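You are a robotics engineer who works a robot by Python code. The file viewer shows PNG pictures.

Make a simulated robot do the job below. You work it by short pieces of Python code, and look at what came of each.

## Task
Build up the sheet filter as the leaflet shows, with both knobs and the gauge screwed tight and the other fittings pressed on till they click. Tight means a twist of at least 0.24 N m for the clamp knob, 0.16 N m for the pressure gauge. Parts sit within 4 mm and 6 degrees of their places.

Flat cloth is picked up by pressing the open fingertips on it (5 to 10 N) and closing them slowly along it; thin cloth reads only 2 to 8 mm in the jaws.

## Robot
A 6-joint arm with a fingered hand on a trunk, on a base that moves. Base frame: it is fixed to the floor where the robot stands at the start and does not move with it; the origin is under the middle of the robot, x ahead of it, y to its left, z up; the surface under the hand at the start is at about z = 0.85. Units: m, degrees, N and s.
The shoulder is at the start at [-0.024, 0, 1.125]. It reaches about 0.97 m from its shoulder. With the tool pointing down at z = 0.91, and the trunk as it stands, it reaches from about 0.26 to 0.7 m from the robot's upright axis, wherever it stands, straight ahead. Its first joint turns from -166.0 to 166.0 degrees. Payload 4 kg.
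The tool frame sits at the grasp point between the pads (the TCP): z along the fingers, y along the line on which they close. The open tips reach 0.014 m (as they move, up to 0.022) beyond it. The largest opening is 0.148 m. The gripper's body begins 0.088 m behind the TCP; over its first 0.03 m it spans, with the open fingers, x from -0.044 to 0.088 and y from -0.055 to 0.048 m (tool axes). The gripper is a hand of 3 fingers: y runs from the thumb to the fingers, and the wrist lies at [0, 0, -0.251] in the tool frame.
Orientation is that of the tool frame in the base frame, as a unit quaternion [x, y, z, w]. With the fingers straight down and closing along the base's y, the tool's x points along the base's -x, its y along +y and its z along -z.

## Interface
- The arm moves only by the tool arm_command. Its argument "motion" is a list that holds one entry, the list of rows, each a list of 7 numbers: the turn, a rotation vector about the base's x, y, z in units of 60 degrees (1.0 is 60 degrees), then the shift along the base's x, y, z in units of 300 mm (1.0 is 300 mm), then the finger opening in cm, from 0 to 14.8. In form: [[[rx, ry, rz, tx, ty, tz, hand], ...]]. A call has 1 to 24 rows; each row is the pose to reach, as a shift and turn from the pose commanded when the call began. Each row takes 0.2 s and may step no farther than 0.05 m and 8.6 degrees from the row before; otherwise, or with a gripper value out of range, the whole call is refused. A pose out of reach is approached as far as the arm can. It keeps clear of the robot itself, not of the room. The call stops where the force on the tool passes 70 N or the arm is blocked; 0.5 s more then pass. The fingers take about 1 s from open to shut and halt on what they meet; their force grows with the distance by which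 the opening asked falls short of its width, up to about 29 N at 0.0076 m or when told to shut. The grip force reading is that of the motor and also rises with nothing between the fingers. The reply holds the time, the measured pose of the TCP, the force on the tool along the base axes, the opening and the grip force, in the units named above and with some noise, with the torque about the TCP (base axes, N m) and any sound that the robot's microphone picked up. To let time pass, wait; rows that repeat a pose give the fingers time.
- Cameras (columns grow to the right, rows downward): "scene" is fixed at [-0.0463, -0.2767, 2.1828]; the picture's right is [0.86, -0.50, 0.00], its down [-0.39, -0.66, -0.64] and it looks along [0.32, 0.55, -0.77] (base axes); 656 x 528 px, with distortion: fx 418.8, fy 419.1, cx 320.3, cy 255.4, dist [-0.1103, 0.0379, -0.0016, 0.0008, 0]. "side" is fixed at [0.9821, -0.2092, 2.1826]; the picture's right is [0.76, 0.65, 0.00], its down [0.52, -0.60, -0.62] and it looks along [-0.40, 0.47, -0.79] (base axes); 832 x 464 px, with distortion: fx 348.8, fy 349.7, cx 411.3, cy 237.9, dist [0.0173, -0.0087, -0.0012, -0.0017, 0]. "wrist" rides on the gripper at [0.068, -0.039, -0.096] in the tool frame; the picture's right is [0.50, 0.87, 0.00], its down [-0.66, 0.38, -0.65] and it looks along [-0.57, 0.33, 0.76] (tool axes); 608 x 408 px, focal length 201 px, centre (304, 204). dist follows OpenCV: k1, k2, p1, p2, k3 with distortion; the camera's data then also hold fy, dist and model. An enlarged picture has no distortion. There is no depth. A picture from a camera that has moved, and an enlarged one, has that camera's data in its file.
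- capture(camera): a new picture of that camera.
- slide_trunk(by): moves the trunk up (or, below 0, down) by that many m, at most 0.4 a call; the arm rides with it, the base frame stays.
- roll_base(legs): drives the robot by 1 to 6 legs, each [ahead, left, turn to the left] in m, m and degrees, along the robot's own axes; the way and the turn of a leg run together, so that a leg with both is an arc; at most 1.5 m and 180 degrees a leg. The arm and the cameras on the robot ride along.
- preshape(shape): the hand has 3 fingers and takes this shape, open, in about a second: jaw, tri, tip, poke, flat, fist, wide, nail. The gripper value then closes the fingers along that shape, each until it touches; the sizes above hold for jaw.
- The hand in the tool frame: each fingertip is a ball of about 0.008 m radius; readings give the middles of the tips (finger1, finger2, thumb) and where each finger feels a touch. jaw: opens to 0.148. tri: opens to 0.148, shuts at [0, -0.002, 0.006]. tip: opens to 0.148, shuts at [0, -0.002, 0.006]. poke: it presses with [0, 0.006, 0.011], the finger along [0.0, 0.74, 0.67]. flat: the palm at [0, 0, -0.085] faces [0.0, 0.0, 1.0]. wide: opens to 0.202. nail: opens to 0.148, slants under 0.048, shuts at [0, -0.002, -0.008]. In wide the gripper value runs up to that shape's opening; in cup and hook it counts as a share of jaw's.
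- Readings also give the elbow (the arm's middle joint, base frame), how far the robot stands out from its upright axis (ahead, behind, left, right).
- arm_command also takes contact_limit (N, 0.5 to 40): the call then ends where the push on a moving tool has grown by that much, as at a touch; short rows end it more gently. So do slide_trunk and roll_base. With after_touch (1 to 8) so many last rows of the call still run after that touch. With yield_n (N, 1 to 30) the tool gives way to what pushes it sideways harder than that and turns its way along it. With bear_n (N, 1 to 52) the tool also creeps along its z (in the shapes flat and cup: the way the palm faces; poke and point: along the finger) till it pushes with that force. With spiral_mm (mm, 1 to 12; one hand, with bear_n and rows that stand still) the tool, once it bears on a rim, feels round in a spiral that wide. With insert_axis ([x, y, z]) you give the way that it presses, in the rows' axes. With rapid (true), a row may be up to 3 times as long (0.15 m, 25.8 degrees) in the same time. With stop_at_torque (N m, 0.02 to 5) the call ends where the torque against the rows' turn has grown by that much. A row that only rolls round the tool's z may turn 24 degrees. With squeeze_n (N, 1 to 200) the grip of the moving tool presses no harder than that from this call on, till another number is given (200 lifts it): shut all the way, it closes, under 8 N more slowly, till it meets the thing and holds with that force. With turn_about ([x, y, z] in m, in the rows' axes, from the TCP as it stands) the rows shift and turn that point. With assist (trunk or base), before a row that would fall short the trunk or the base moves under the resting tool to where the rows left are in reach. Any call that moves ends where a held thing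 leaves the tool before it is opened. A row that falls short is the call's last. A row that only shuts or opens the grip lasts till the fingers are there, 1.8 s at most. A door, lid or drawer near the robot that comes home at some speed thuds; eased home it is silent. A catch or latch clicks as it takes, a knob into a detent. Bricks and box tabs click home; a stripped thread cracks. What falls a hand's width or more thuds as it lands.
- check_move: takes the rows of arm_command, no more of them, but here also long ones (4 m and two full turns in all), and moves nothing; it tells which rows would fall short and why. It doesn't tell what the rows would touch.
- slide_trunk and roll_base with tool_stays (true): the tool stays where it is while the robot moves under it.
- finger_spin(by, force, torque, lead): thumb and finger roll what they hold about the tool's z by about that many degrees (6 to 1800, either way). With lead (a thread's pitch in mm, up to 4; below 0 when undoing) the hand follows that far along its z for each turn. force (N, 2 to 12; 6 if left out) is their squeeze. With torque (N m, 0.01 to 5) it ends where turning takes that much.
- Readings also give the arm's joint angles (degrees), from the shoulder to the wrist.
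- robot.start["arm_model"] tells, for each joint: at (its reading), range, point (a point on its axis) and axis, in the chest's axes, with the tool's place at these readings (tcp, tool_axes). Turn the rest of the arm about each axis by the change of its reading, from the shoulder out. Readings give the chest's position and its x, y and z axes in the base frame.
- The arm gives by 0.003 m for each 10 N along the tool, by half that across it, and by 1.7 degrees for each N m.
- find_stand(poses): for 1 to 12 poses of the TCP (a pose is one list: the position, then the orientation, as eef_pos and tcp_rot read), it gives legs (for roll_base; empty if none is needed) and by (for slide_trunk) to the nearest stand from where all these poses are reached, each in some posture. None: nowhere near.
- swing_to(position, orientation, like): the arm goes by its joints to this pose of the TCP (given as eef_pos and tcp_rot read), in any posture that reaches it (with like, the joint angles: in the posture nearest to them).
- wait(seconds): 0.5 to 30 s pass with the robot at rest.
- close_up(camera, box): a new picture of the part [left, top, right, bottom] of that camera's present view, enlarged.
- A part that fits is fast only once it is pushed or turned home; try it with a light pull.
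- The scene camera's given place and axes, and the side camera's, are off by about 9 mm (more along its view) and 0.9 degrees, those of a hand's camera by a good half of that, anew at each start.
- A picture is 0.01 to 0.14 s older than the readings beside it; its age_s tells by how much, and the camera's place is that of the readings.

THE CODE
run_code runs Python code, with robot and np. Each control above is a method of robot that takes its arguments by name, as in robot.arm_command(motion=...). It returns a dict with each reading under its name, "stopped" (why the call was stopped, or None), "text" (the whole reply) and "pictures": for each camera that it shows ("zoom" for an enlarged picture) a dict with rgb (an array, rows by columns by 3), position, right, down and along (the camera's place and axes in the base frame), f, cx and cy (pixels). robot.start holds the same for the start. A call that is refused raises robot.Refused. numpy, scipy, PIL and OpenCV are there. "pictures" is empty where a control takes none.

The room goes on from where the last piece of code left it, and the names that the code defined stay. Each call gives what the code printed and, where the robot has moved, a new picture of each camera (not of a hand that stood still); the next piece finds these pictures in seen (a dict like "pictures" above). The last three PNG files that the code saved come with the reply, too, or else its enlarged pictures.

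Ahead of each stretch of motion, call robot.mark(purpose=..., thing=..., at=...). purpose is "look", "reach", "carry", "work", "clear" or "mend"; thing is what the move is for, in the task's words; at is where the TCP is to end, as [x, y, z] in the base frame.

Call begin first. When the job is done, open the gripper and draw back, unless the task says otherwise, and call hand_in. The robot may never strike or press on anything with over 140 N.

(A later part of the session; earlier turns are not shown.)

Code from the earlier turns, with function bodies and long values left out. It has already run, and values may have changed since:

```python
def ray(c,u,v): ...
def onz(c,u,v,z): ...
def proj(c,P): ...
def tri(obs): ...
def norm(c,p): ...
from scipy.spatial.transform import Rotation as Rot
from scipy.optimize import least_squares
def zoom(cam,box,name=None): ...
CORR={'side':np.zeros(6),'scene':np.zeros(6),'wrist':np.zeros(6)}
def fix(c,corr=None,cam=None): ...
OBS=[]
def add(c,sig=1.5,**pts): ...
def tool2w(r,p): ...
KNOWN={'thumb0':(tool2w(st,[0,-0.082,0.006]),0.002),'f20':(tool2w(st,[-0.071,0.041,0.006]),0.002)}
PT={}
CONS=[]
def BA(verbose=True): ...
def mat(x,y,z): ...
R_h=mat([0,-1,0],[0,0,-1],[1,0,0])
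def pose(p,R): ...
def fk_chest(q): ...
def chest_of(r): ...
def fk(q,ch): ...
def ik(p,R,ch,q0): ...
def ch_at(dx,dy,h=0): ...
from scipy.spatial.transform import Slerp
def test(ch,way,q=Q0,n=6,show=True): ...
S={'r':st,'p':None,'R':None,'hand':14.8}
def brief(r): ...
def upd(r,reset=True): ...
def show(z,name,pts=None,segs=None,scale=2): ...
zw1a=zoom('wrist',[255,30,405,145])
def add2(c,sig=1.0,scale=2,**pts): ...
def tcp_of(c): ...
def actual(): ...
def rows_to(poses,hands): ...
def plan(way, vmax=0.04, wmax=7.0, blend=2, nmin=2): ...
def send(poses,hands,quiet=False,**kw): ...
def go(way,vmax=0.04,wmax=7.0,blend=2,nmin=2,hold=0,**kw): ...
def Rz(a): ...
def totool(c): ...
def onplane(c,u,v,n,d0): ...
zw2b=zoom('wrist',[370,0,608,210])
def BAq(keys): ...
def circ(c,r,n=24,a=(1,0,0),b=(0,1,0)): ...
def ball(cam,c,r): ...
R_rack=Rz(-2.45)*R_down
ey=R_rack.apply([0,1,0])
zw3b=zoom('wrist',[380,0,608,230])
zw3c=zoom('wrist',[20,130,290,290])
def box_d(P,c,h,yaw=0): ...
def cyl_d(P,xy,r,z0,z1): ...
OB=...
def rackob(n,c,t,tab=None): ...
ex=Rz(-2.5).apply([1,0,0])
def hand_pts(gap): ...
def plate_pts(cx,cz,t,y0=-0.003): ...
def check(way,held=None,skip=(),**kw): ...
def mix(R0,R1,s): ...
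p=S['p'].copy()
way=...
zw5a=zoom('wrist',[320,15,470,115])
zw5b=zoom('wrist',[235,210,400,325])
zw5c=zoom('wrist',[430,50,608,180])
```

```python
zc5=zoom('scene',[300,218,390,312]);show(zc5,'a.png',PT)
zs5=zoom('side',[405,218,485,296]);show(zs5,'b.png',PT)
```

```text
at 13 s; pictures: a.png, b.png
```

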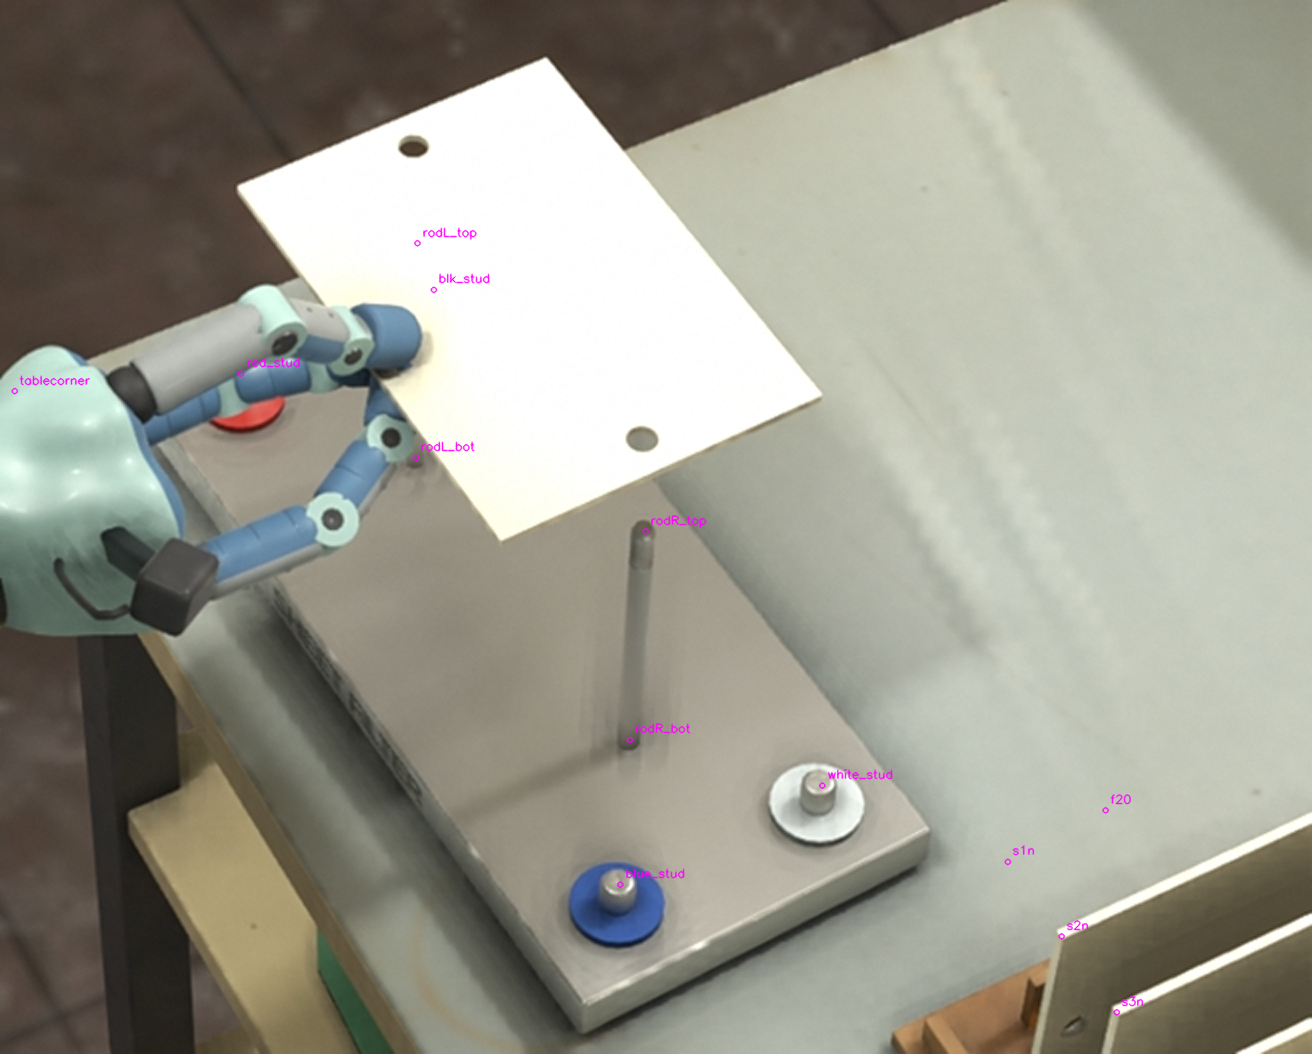

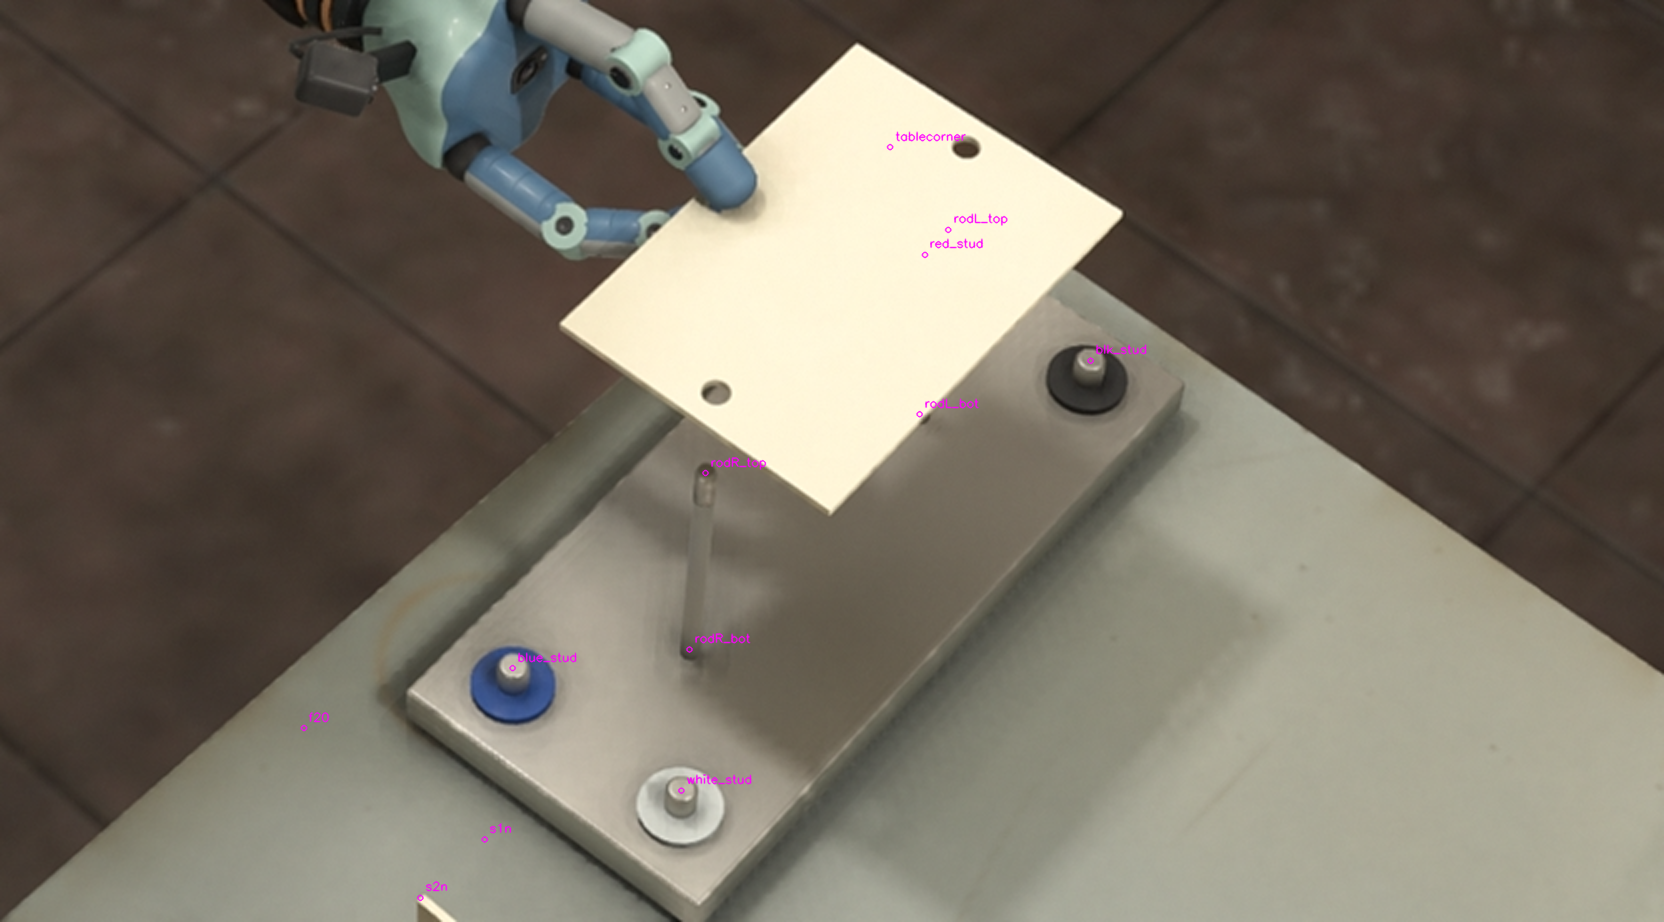

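```python
VN={}
def vkey(c): return tuple(np.round(np.r_[c['position'],c['along']],5)) if c.get('cam')=='wrist' else None
def fix(c,corr=None,cam=None,vn=None):
    x=(corr or CORR)[cam or c['cam']].copy()
    R=np.stack([c['right'],c['down'],c['along']],1)
    u,_,vt=np.linalg.svd(R);R=u@vt
    k=vkey(c);V=VN if vn is None else vn
    if k in V: x=x+V[k]
    R2=R@Rot.from_rotvec(x[3:]).as_matrix()
    d=dict(c); d['position']=np.array(c['position'])+R@x[:3]; d['right'],d['down'],d['along']=R2.T
    return d
def BA(verbose=True,keys=None):
    names=sorted({o[0] for o in OBS})
    for n in names:
        if n not in PT:
            oo=[(fix(c),u,v) for k,c,u,v,s in OBS if k==n]
            PT[n]=KNOWN[n][0] if n in KNOWN else tri(oo)[0]
    cams=['side','scene','wrist']
    views=list(dict.fromkeys(vkey(o[1]) for o in OBS if vkey(o[1])))
    n0=18+6*len(views)
    x0=np.concatenate([CORR[c] for c in cams]+[VN.get(v,np.zeros(6)) for v in views]+[PT[n] for n in names])
    groups={}
    for i,o in enumerate(OBS): groups.setdefault(id(o[1]),[]).append(i)
    UV=np.array([o[2:4] for o in OBS]);SG=np.array([[o[4]] for o in OBS])
    def f(x,raw=False):
        corr={c:x[6*i:6*i+6] for i,c in enumerate(cams)}
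        vn={v:x[18+6*i:24+6*i] for i,v in enumerate(views)}
        P={n:x[n0+3*i:n0+3+3*i] for i,n in enumerate(names)}
        e=np.zeros((len(OBS),2))
        for g in groups.values():
            c=fix(OBS[g[0]][1],corr,vn=vn)
            e[g]=proj(c,np.array([P[OBS[i][0]] for i in g]))-UV[g]
        if raw: return e
        out=[(e/SG).ravel()]
        for c in cams:
            s=0.55 if c=='wrist' else 1
            out.append(corr[c]/(s*np.array([.005,.005,.008,.0095,.0095,.0095])))
        for v in views: out.append(vn[v]/np.array([8e-4]*3+[np.radians(0.1)]*3))
        for n,(p,s) in KNOWN.items():
            if n in P: out.append((P[n]-p)/s)
        for cf in CONS: out.append(np.array(cf(P)))
        return np.concatenate(out)
    sol=least_squares(f,x0,x_scale=1e-3,loss='soft_l1',f_scale=2,max_nfev=25)
    x=sol.x; cov=np.linalg.pinv(sol.jac.T@sol.jac); sd=np.sqrt(np.diag(cov))
    for i,c in enumerate(cams):
        CORR[c]=x[6*i:6*i+6]
        if verbose: print(c,(CORR[c][:3]*1e3).round(1),np.degrees(CORR[c][3:]).round(2),'sd',(sd[6*i:6*i+3]*1e3).round(1),np.degrees(sd[6*i+3:6*i+6]).round(2))
    for i,v in enumerate(views):
        VN[v]=x[18+6*i:24+6*i]
        if verbose: print('  view',v[:3],(VN[v][:3]*1e3).round(1),np.degrees(VN[v][3:]).round(2))
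    e=f(x,True)
    for i,n in enumerate(names):
        PT[n]=x[n0+3*i:n0+3+3*i]
        if verbose and (keys is None or any(n.startswith(k) for k in keys)): print(n.ljust(12),PT[n],'sd',(sd[n0+3*i:n0+3+3*i]*1e3).round(1),'res',[round(float(np.linalg.norm(e[j])),1) for j,o in enumerate(OBS) if o[0]==n])
add2(zw5a,H1FR=(803,111),H1BR=(285,116),H1hR=(323,310),rodR_top=(741,591))
add2(zw5b,H1FL=(106,379),blk_stud=(791,262),red_stud=(857,631))
add2(zw5c,white_stud=(737,196),rodR_bot=(582,724),bw=(829,41))
add2(zc5,0.7,H1FL=(237,186),H1BL=(547,57),H1BR=(822,394),H1FR=(501,539),H1hL=(413,146),H1hR=(642,439),rodR_top=(642,528),rodR_bot=(628,741),white_stud=(818,780),blue_stud=(617,880),bb=(584,1004),bw=(929,829))
add2(zs5,0.7,H1FL=(857,43),H1BL=(1123,212),H1BR=(831,510),H1FR=(560,323),H1hL=(966,147),H1hR=(716,392),rodR_top=(706,470),rodR_bot=(689,651),blk_stud=(1090,358),blue_stud=(513,665),white_stud=(681,787),bb=(407,692))
add2(zw1a,bw=(150,621));add2(zw2b,bw=(349,428));add2(zw3b,bw=(465,428))
import time;t0=time.time()
BA(keys=['H1','rod','bb','bw','blue_s','red_s','blk','white','s2','b2t'])
print(time.time()-t0)
```

```text
side [0.5 2.4 0.6] [ 0.49 -0.11 -0.08] sd [3.2 3.1 4.1] [0.12 0.13 0.11]
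scene [9.9 4.5 9.7] [-0.26 -0.07 -0.25] sd [3.4 3.  4.1] [0.11 0.13 0.13]
wrist [-0.5  3.5  2.1] [-0.15  0.   -0.12] sd [0.8 0.9 2. ] [0.11 0.08 0.13]
  view (np.float64(0.3758), np.float64(0.1868), np.float64(1.1993)) [-0.1  0.7 -0.1] [-0.07  0.02  0.06]
  view (np.float64(0.4502), np.float64(0.4034), np.float64(1.1993)) [0.5 0.  0. ] [ 0.03 -0.01 -0.1 ]
  view (np.float64(0.5531), np.float64(0.2918), np.float64(1.1107)) [-0.  -0.  -0.9] [-0.   -0.03  0.02]
  view (np.float64(0.5531), np.float64(0.2938), np.float64(1.0728)) [-0.4 -0.7  0.3] [-0.02  0.05  0.04]
  view (np.float64(0.3534), np.float64(0.491), np.float64(1.0699)) [-0.1  0.3  0.7] [ 0.04 -0.03 -0.03]
H1BL         [0.5643 0.6446 1.0354] sd [1.6 1.8 1.6] res [0.2, 0.2]
H1BR         [0.5638 0.4754 1.0339] sd [1.4 1.4 1.4] res [0.1, 0.3, 0.2]
H1FL         [0.4453 0.6444 1.0365] sd [1.4 1.7 1.4] res [0.5, 0.7, 0.6]
H1FR         [0.4448 0.4756 1.0344] sd [1.3 1.4 1.4] res [0.2, 0.6, 0.4]
H1hL         [0.5045 0.6318 1.0356] sd [1.5 1.8 1.6] res [0.1, 0.1]
H1hR         [0.5042 0.4881 1.0341] sd [1.4 1.4 1.4] res [0.2, 0.2, 0.2]
b2t          [0.5624 0.0803 1.0121] sd [1.5 1.5 2.1] res [0.5, 0.5]
bb           [0.437  0.4026 0.8746] sd [1.4 1.5 1.9] res [0.2, 0.3]
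blk_stud     [0.5437 0.6838 0.8901] sd [1.6 1.9 1.6] res [0.2, 2.1, 0.6, 0.9, 1.2, 1.0, 0.6]
blue_stud    [0.4654 0.4292 0.8904] sd [1.4 1.4 1.6] res [2.2, 1.2, 0.9, 1.1, 0.2]
bw           [0.574  0.4041 0.8741] sd [1.5 1.4 1.6] res [0.3, 0.2, 1.2, 0.6, 0.5]
red_stud     [0.4641 0.6834 0.8903] sd [1.5 2.  1.6] res [1.1, 0.8, 0.2]
rodL_bot     [0.5041 0.6285 0.8756] sd [1.5 1.8 1.7] res [1.8, 3.1, 1.1]
rodL_top     [0.504  0.6283 0.9919] sd [1.5 1.8 1.4] res [1.1, 1.8, 0.1]
rodR_bot     [0.5047 0.4849 0.8755] sd [1.4 1.4 1.6] res [1.1, 1.8, 0.3, 6.2, 1.3, 0.4, 0.6]
rodR_top     [0.5051 0.4851 0.992 ] sd [1.4 1.4 1.4] res [1.3, 2.2, 2.6, 2.1, 0.6, 1.0, 1.0, 0.7, 0.0]
s2f          [0.7048 0.2898 0.9804] sd [1.8 1.3 1.6] res [0.6, 0.8, 0.5, 0.3]
s2n          [0.5368 0.2965 0.9802] sd [1.4 1.3 1.6] res [1.3, 1.3, 0.4]
white_stud   [0.545  0.4297 0.8903] sd [1.4 1.4 1.6] res [2.0, 0.9, 1.4, 1.6, 0.3, 0.7, 1.2, 0.6]
16.6832058429718
at 13 s; pictures: none, as the robot has not moved
```

```python
def shift(d=(0,0,0),rot=(0,0,0),about=None):
    Rr=Rot.from_rotvec(np.radians(rot));about=S['p'] if about is None else np.array(about)
    return about+Rr.apply(S['p']-about)+np.array(d),Rr*S['R']
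hc=(PT['H1hL']+PT['H1hR'])/2;rc=(PT['rodL_top']+PT['rodR_top'])/2
p,R=shift([rc[0]-hc[0],rc[1]-hc[1],-0.037],[-0.4,-0.3,0.47],hc);print(p)
r=go([(p,R,0)],vmax=0.015,hold=1)
zc6=zoom('scene',[310,222,365,275]);show(zc6,'a.png',PT)
zs6=zoom('side',[420,222,478,272]);show(zs6,'b.png',PT)
zw6=zoom('wrist',[330,15,480,135]);show(zw6,'c.png',PT)
```

```text
[0.4502 0.5558 0.9927]
t: 14.1 | eef_pos: [0.4517, 0.5569, 0.9922] | tcp_rot: [0.504, -0.495, 0.5, -0.501] | wrist_force: [-0.3, 0.7, -0.6] | torque: [-0.03, 0.07, 0.04] | finger_gap: 0.0032 | gripper_force: 29.1 | fingertips: [[0.0044, 0.0041, 0.0044], [-0.005, 0.0042, 0.0052], [-0.0002, -0.0087, 0.0052]] | touch: [-, -, [0.0003, -0.0037, 0.0047]] | joint angles: [-63.7, 47.2, 0.0, 126.4, -117.5, 94.8, -6.3] | joints allow a turn about the tool's z of: [170.0, -160.0] | robot x, y, heading: [0.0741, 0.2185, -0.2]
  actual [0.4497 0.5556 0.992 ] err mm [-0.6 -0.2 -0.7] deg [-0.09  0.16  0.04] stopped: None
at 14 s; pictures: scene, wrist, side, a.png, b.png, c.png
```

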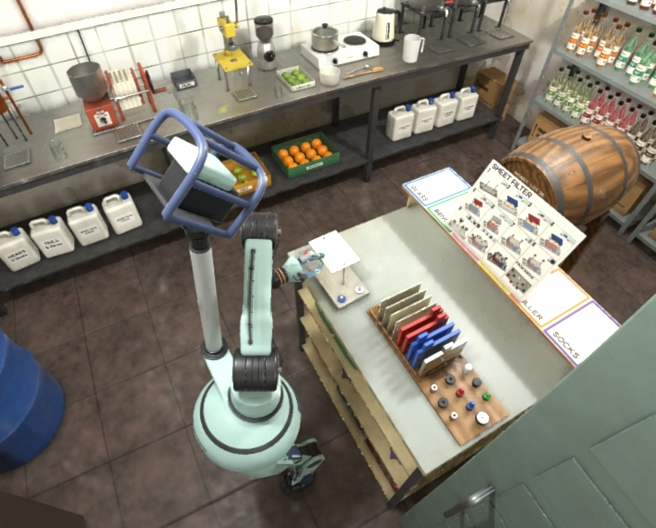

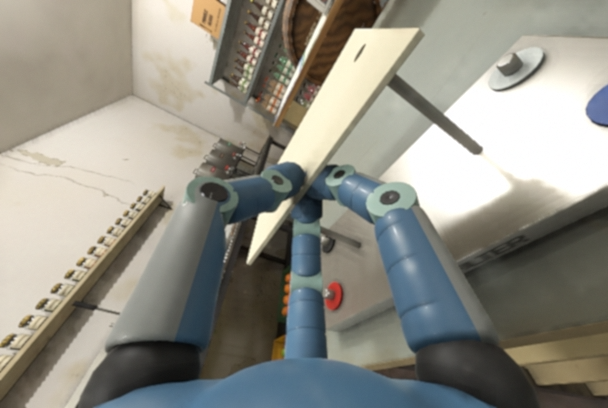

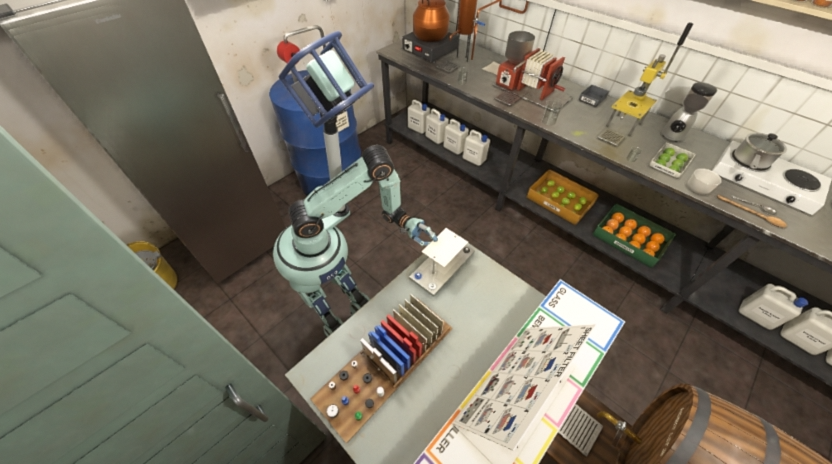

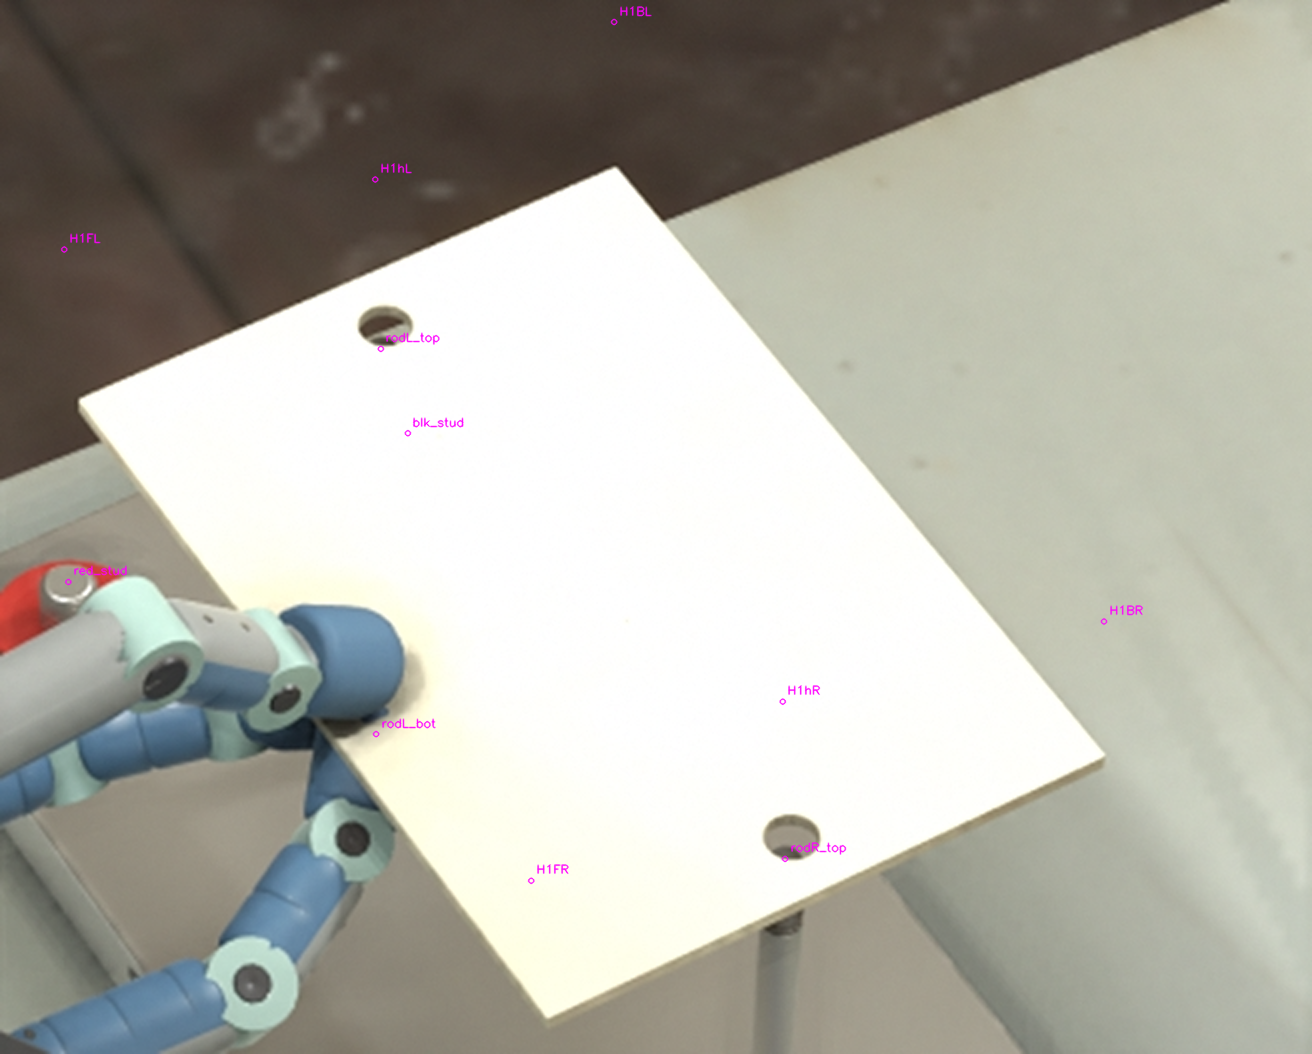

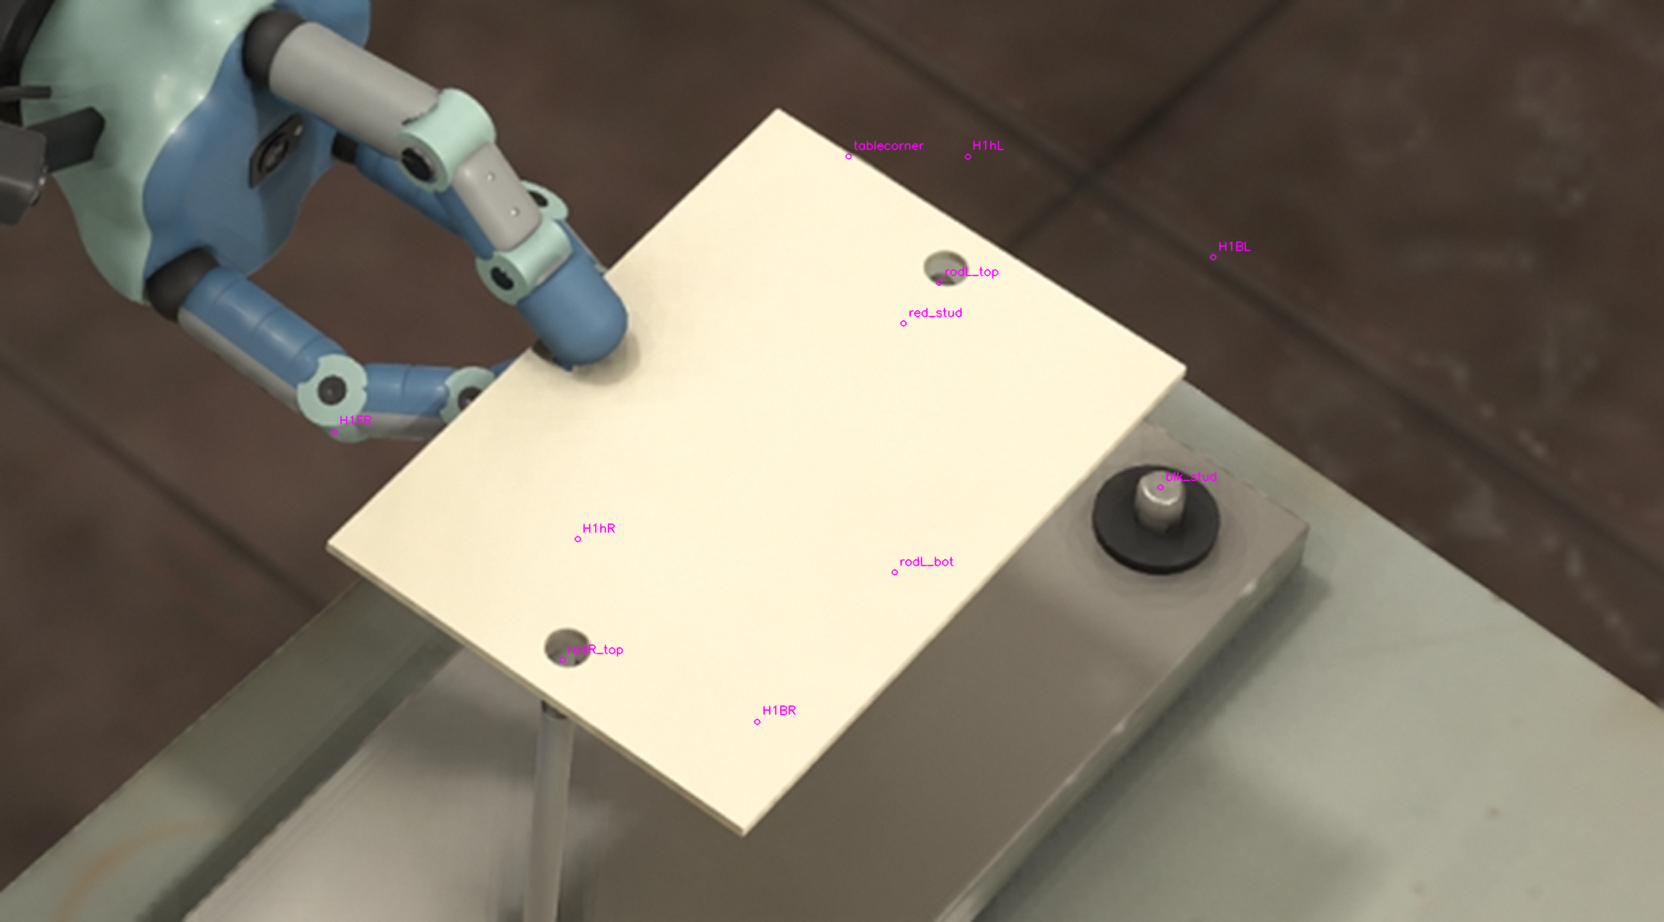

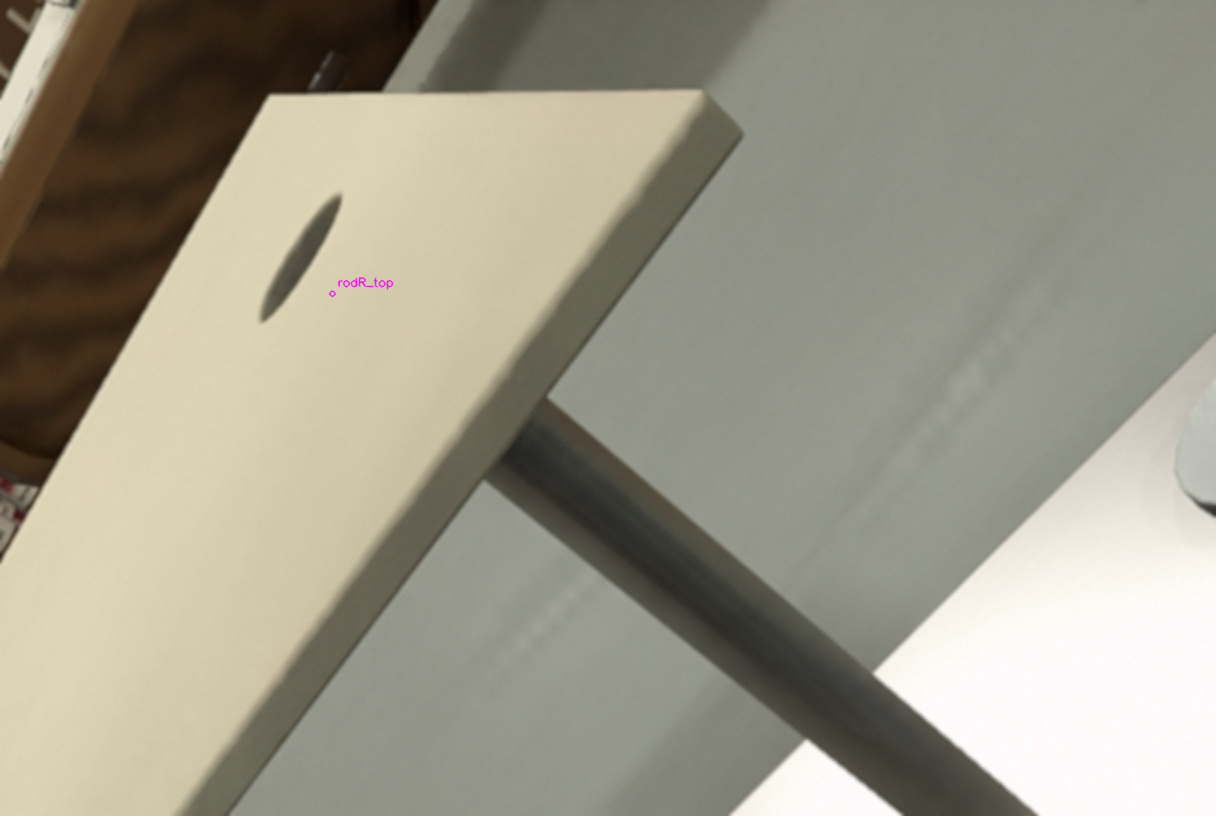

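```python
def h2(u,v,scale=2): return ((u+.5)/scale-.5,(v+.5)/scale-.5)
def tri2(zc,uvc,zs,uvs): return tri([(fix(zc),*h2(*uvc)),(fix(zs),*h2(*uvs))])
hL,e1=tri2(zc6,(385,326),zs6,(946,268));hR,e2=tri2(zc6,(792,837),zs6,(567,648))
print(hL,hR,e1,e2,'\n',(hL-PT['rodL_top'])*1e3,(hR-PT['rodR_top'])*1e3)
print('hole dia',56/2/zc6['f']*((hR-fix(zc6)['position'])@fix(zc6)['along']),'rod',41/2/zc6['f']*((PT['rodR_top']-[0,0,.04]-fix(zc6)['position'])@fix(zc6)['along']))
```

```text
[0.5051 0.6287 0.9975] [0.5062 0.4849 0.9977] [np.float64(0.00018736374439859524), np.float64(0.00018736374439889947)] [np.float64(1.6574961703871955e-05), np.float64(1.6574961704000602e-05)] 
 [1.1056 0.3942 5.6243] [ 1.1344 -0.1898  5.7281]
hole dia 0.010091032456852906 rod 0.007560259049546864
at 14 s; pictures: none, as the robot has not moved
```

```python
ZB=0.8748
OB['table']=lambda P:box_d(P,[0.70,0.25,0.834],[0.297,0.50,0.02])
OB['base']=lambda P:box_d(P,[0.505,0.5567,ZB-0.012],[0.069,0.155,0.012],0.3)
OB['rodR']=lambda P:cyl_d(P,PT['rodR_top'],0.004,0.87,0.992);OB['rodL']=lambda P:cyl_d(P,PT['rodL_top'],0.004,0.87,0.992)
def clear(p,R,gap,skip=()):
    P,rr=hand_pts(gap);W=np.array(p)+R.apply(P)
    return sorted([(round(float((f(W)-rr).min()*1e3),1),k) for k,f in OB.items() if k not in skip])[:3]
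for z in (0.905,0.9,0.895): print(z,clear([0.4495,0.556,z],S['R'],0.9),clear([0.4495,0.556,z],S['R'],1.8))
p1,R1=shift([-0.001,-0.0001,-0.001])
r=go([(p1,R1,0),(p1+[0,0,-0.014],R1,0)],vmax=0.003,blend=0,contact_limit=3)
zw6=zoom('wrist',[330,15,480,135]);show(zw6,'c.png',PT)
```

```text
0.905 [(3.3, 'base'), (14.7, 'table'), (65.1, 'rodR')] [(2.1, 'base'), (14.2, 'table'), (62.7, 'rodR')]
0.9 [(-1.4, 'base'), (9.7, 'table'), (65.1, 'rodR')] [(-2.3, 'base'), (9.2, 'table'), (62.7, 'rodR')]
0.895 [(-5.1, 'base'), (4.7, 'table'), (65.1, 'rodR')] [(-6.0, 'base'), (4.2, 'table'), (62.7, 'rodR')]
t: 15.7 | eef_pos: [0.4503, 0.5563, 0.9784] | tcp_rot: [0.504, -0.495, 0.5, -0.5] | wrist_force: [0.4, -0.2, 0.4] | torque: [-0.02, 0.01, 0.03] | finger_gap: 0.0032 | gripper_force: 28.9 | fingertips: [[0.0044, 0.0041, 0.0044], [-0.005, 0.0042, 0.0052], [-0.0002, -0.0087, 0.0052]] | touch: [-, -, [0.0003, -0.0039, 0.0052]] | joint angles: [-63.6, 49.5, 0.0, 125.6, -117.5, 95.5, -5.0] | joints allow a turn about the tool's z of: [170.0, -160.0] | robot x, y, heading: [0.0741, 0.2185, -0.2]
  actual [0.4491 0.556  0.9775] err mm [-0.1  0.3 -0.3] deg [-0.17  0.22  0.04] stopped: None
at 16 s; pictures: scene, wrist, side, c.png
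```

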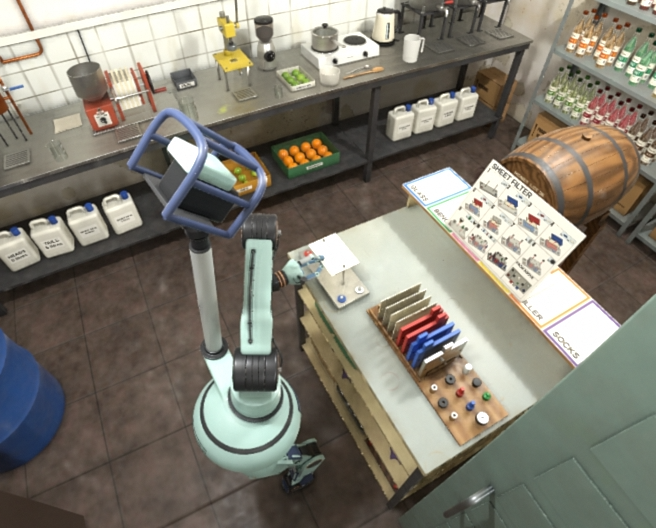

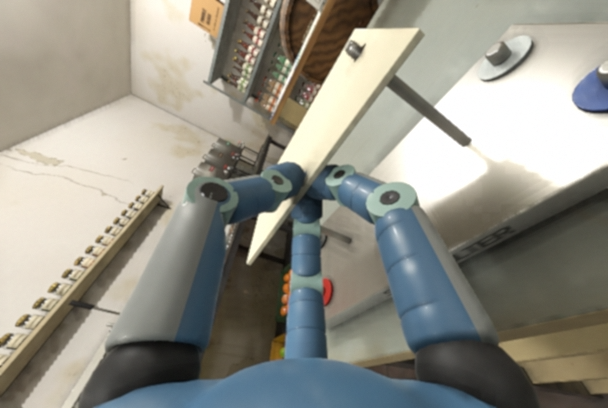

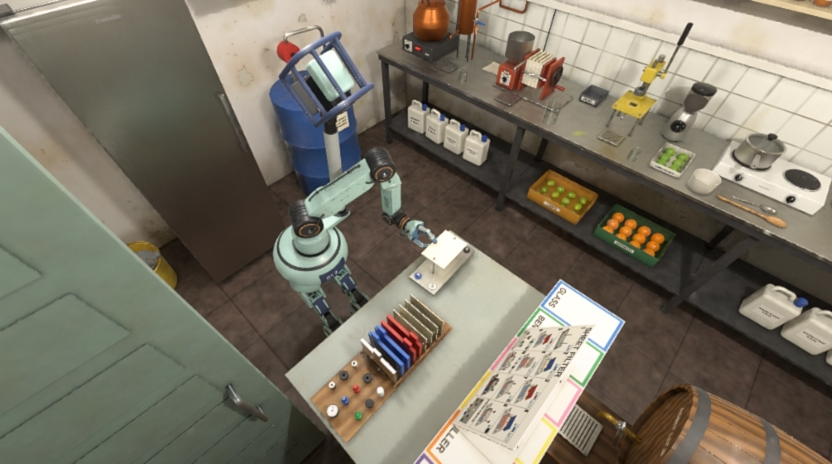

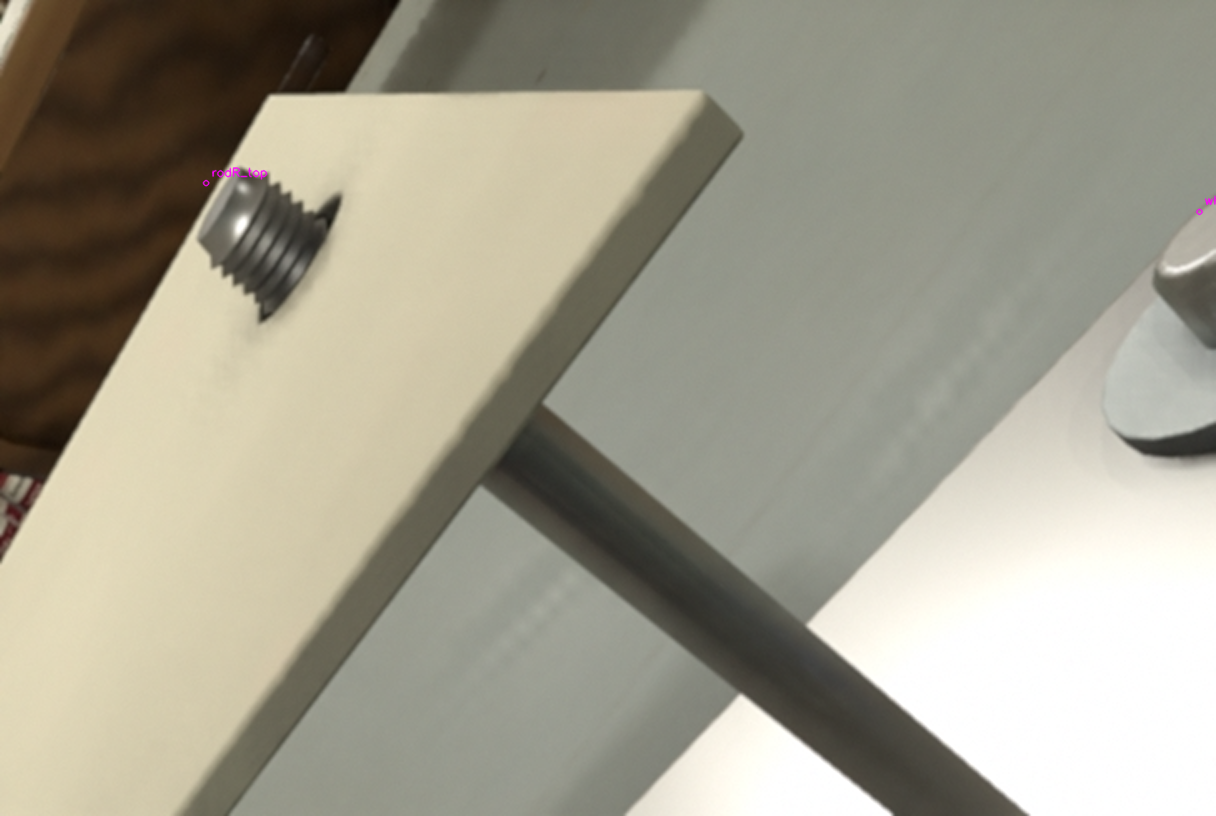

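```python
p,R=shift([0,0.0003,0.903-S['p'][2]])
r=go([(p,R,0)],vmax=0.012,contact_limit=4)
zc7=zoom('scene',[295,235,375,305],'a.png')
zw7=zoom('wrist',[250,20,608,280],'b.png')
```

```text
t: 19.3 | eef_pos: [0.449, 0.5572, 0.9025] | tcp_rot: [0.504, -0.495, 0.5, -0.5] | wrist_force: [0.3, -0.5, 0.1] | torque: [0.02, -0.05, 0.0] | finger_gap: 0.0032 | gripper_force: 29.2 | fingertips: [[0.0044, 0.0041, 0.0044], [-0.005, 0.0042, 0.0052], [-0.0002, -0.0087, 0.0052]] | touch: [-, -, [0.0004, -0.0038, 0.0045]] | joint angles: [-62.3, 61.6, 0.0, 119.0, -118.1, 98.0, 0.0] | joints allow a turn about the tool's z of: [170.0, -170.0] | robot x, y, heading: [0.0741, 0.2185, -0.2]
  actual [0.4483 0.5563 0.9028] err mm [-1.   0.3 -0.2] deg [-0.11  0.22  0.04] stopped: None
at 19 s; pictures: scene, wrist, side, a.png, b.png
```

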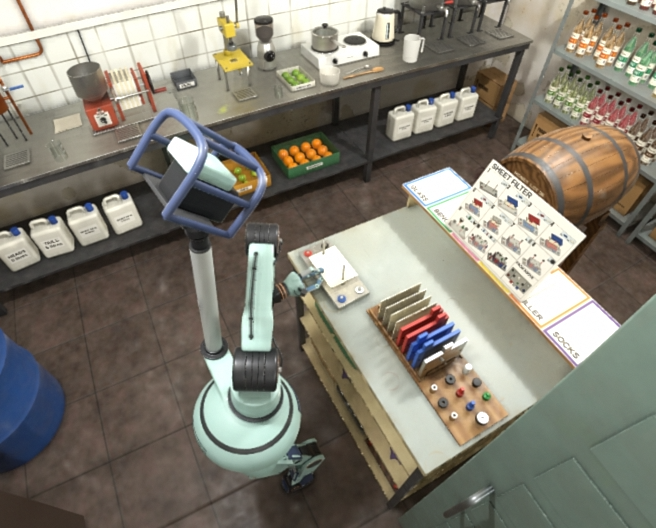

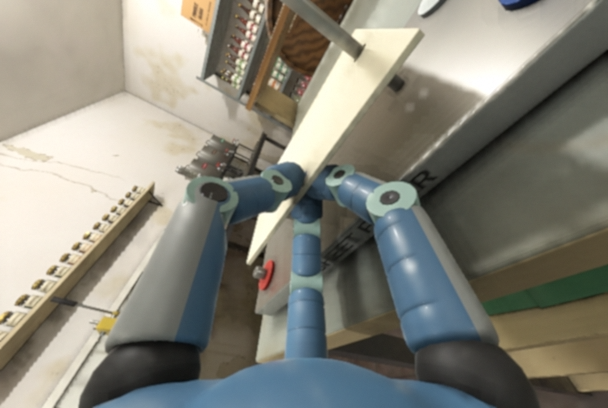

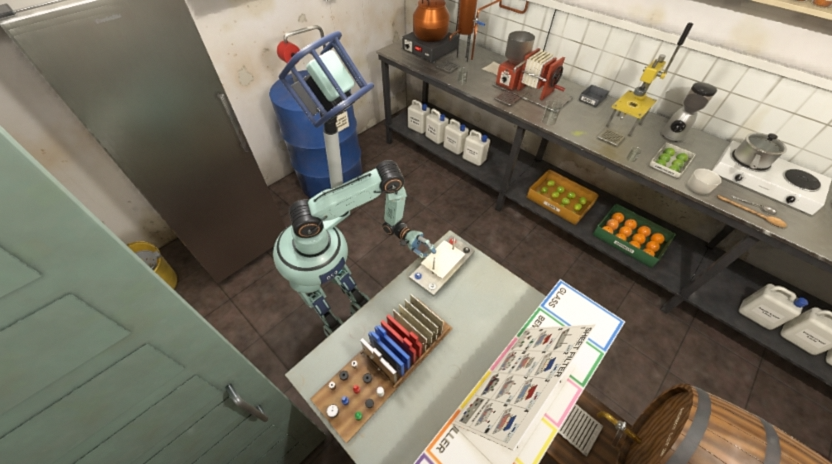

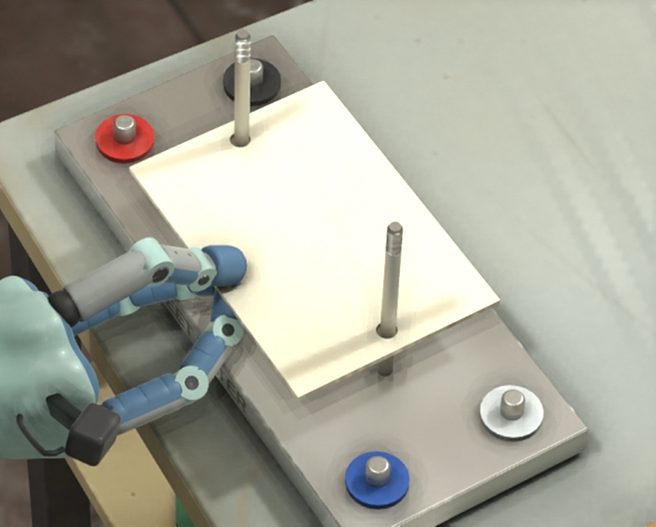

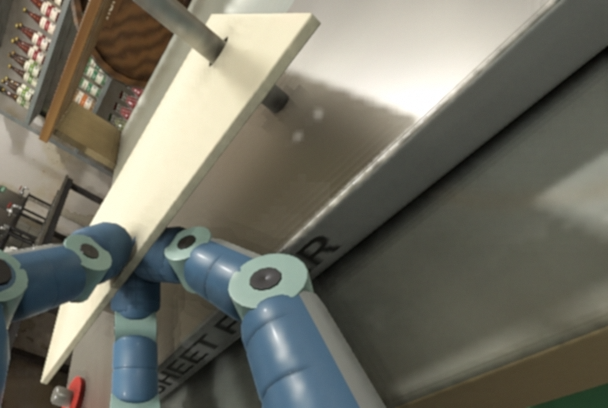

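```python
robot.mark(purpose='clear',thing='first filter sheet',at=[0.41,0.556,0.905])
p=S['p'].copy();R=S['R']
r=send([(p,R),(p,R),(p,R),(p+[-0.004,0,0],R),(p+[-0.012,0,0],R),(p+[-0.022,0,0],R),(p+[-0.033,0,0.001],R),(p+[-0.04,0,0.004],R)],[1.0,1.6,1.8,1.8,1.8,1.8,1.8,1.8])
zc7=zoom('scene',[295,235,375,305],'a.png')
```

```text
t: 21.9 | eef_pos: [0.4109, 0.5567, 0.906] | tcp_rot: [0.504, -0.495, 0.5, -0.5] | wrist_force: [-0.5, 0.4, 0.8] | torque: [0.0, -0.01, -0.02] | finger_gap: 0.0198 | gripper_force: 0.0 | fingertips: [[0.0151, 0.0071, 0.0058], [-0.016, 0.0091, 0.0053], [0.0, -0.0167, 0.0041]] | joint angles: [-67.8, 61.7, 0.0, 121.7, -112.3, 99.0, 2.6] | joints allow a turn about the tool's z of: [170.0, -170.0] | robot x, y, heading: [0.0741, 0.2185, -0.2]
  actual [0.4099 0.5567 0.9059] err mm [ 0.6  0.7 -1.1] deg [-0.06  0.18  0.05] stopped: None
at 22 s; pictures: scene, wrist, side, a.png
```

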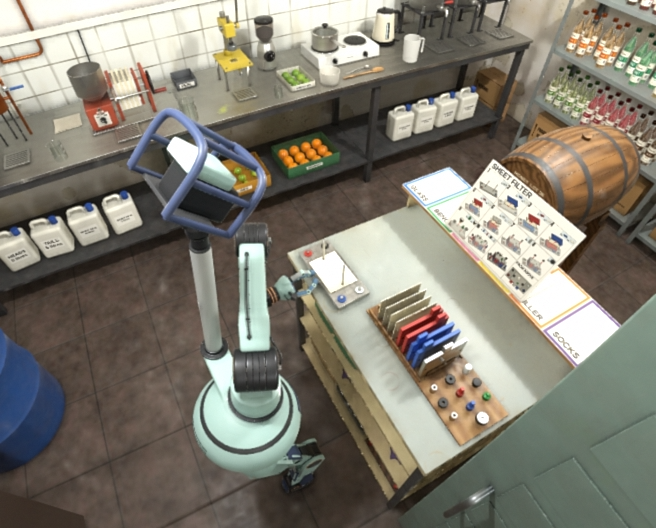

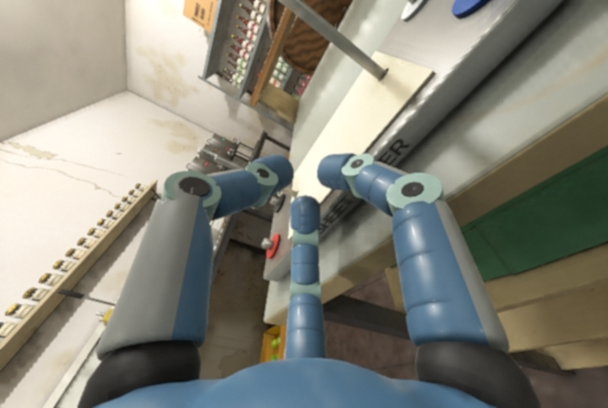

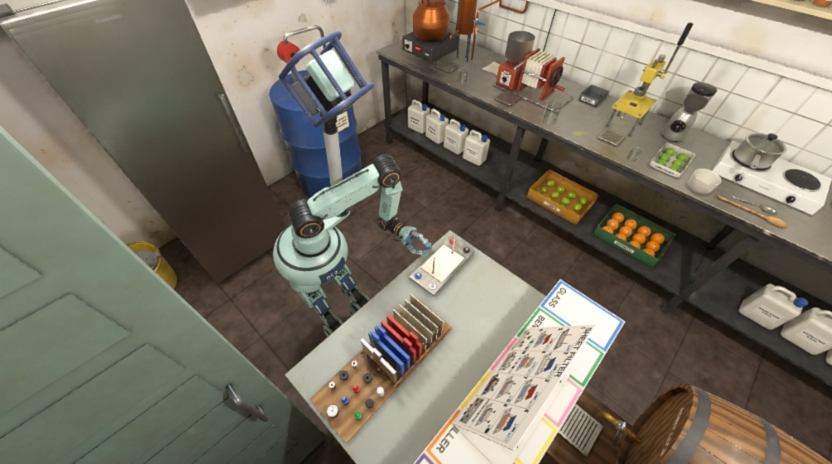

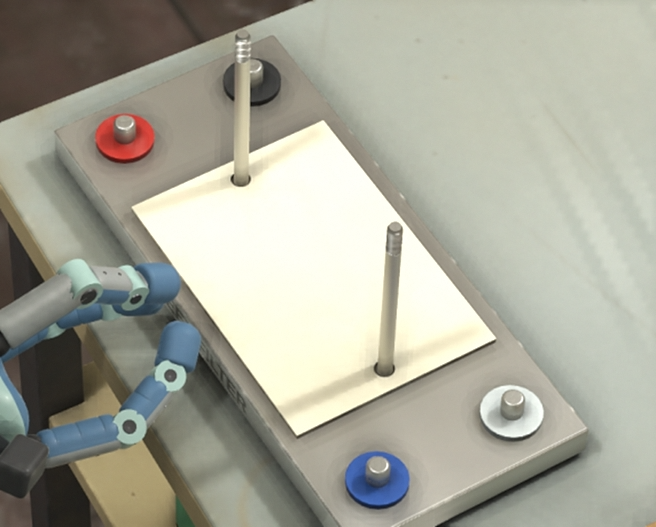

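```python
R_place=S['R']
p=S['p'].copy()
tab=PT['b2t'].copy()
way=[(p+[-0.005,-0.01,0.06],R_place,2.2),([0.44,0.42,1.06],mix(R_place,R_rack,0.45),2.6),([0.54,0.14,1.07],R_rack,2.6),(tab+ey*0.0043+[0,0,0.03],R_rack,2.6)]
check(way,wmax=7.5,vmax=0.042)
print(clear(tab+ey*0.0043+[0,0,-0.008],R_rack,2.6),clear(tab+ey*0.0043+[0,0,-0.008],R_rack,1.9))
```

```text
rows 21 ikerr 0.0 qend [  15.   21.    0.   92.    2.   60. -104.] max dq [ 8.  6.  0.  7. 13.  6. 14.] min|q6| 41.0
   [(('hand', 'b2t'), np.float64(17.5), 20), (('hand', 'b1t'), np.float64(19.3), 20), (('hand', 'base'), np.float64(28.8), 0), (('hand', 'table'), np.float64(32.5), 0), (('hand', 'et'), np.float64(34.3), 20), (('hand', 'b2'), np.float64(48.7), 20)]
[(0.3, 'b2t'), (2.6, 'b1t'), (11.9, 'b2')] [(-1.5, 'b2t'), (2.4, 'b1t'), (11.3, 'b2')]
at 22 s; pictures: none, as the robot has not moved
```

```python
robot.mark(purpose='reach',thing='first blue plate',at=[0.5626,0.0846,1.004])
way=[(a,b,min(h+0.2,2.8)) for a,b,h in way]
r=go(way,wmax=7.5,vmax=0.042,hold=1)
def boxsegs(c,h,R=Rot.identity()):
    V=lambda a,b,d:np.array(c)+R.apply(np.array(h)*[a,b,d])
    return [[V(-1,-1,d),V(1,-1,d),V(1,1,d),V(-1,1,d),V(-1,-1,d)] for d in(-1,1)]+[[V(a,b,-1),V(a,b,1)] for a in(-1,1) for b in(-1,1)]
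segs=sum([boxsegs(PT[k]-[0,0,.016],[.017,.005,.016],Rz(-2.5)) for k in('b1t','b2t','et','r1t','r2t')],[])
zw8=zoom('wrist',[220,70,400,210]);show(zw8,'a.png',PT,segs)
zw8b=zoom('wrist',[100,0,560,300]);show(zw8b,'b.png',PT)
```

```text
t: 26.5 | eef_pos: [0.564, 0.0856, 1.0414] | tcp_rot: [0.02, 1.0, -0.001, 0.002] | wrist_force: [0.0, -0.6, -0.1] | torque: [0.06, 0.0, 0.0] | finger_gap: 0.0289 | gripper_force: 0.1 | fingertips: [[0.0188, 0.0112, 0.0058], [-0.0179, 0.0105, 0.006], [0.0002, -0.0218, 0.0051]] | joint angles: [15.1, 21.4, 0.0, 91.8, 2.4, 59.3, -103.9] | joints allow a turn about the tool's z of: [270.0, -60.0] | robot x, y, heading: [0.0741, 0.2185, -0.2]
  actual [0.5635 0.0843 1.0417] err mm [ 0.9 -0.3 -0.4] deg [ 0.02 -0.18  0.23] stopped: None
at 27 s; pictures: scene, wrist, side, a.png, b.png
```

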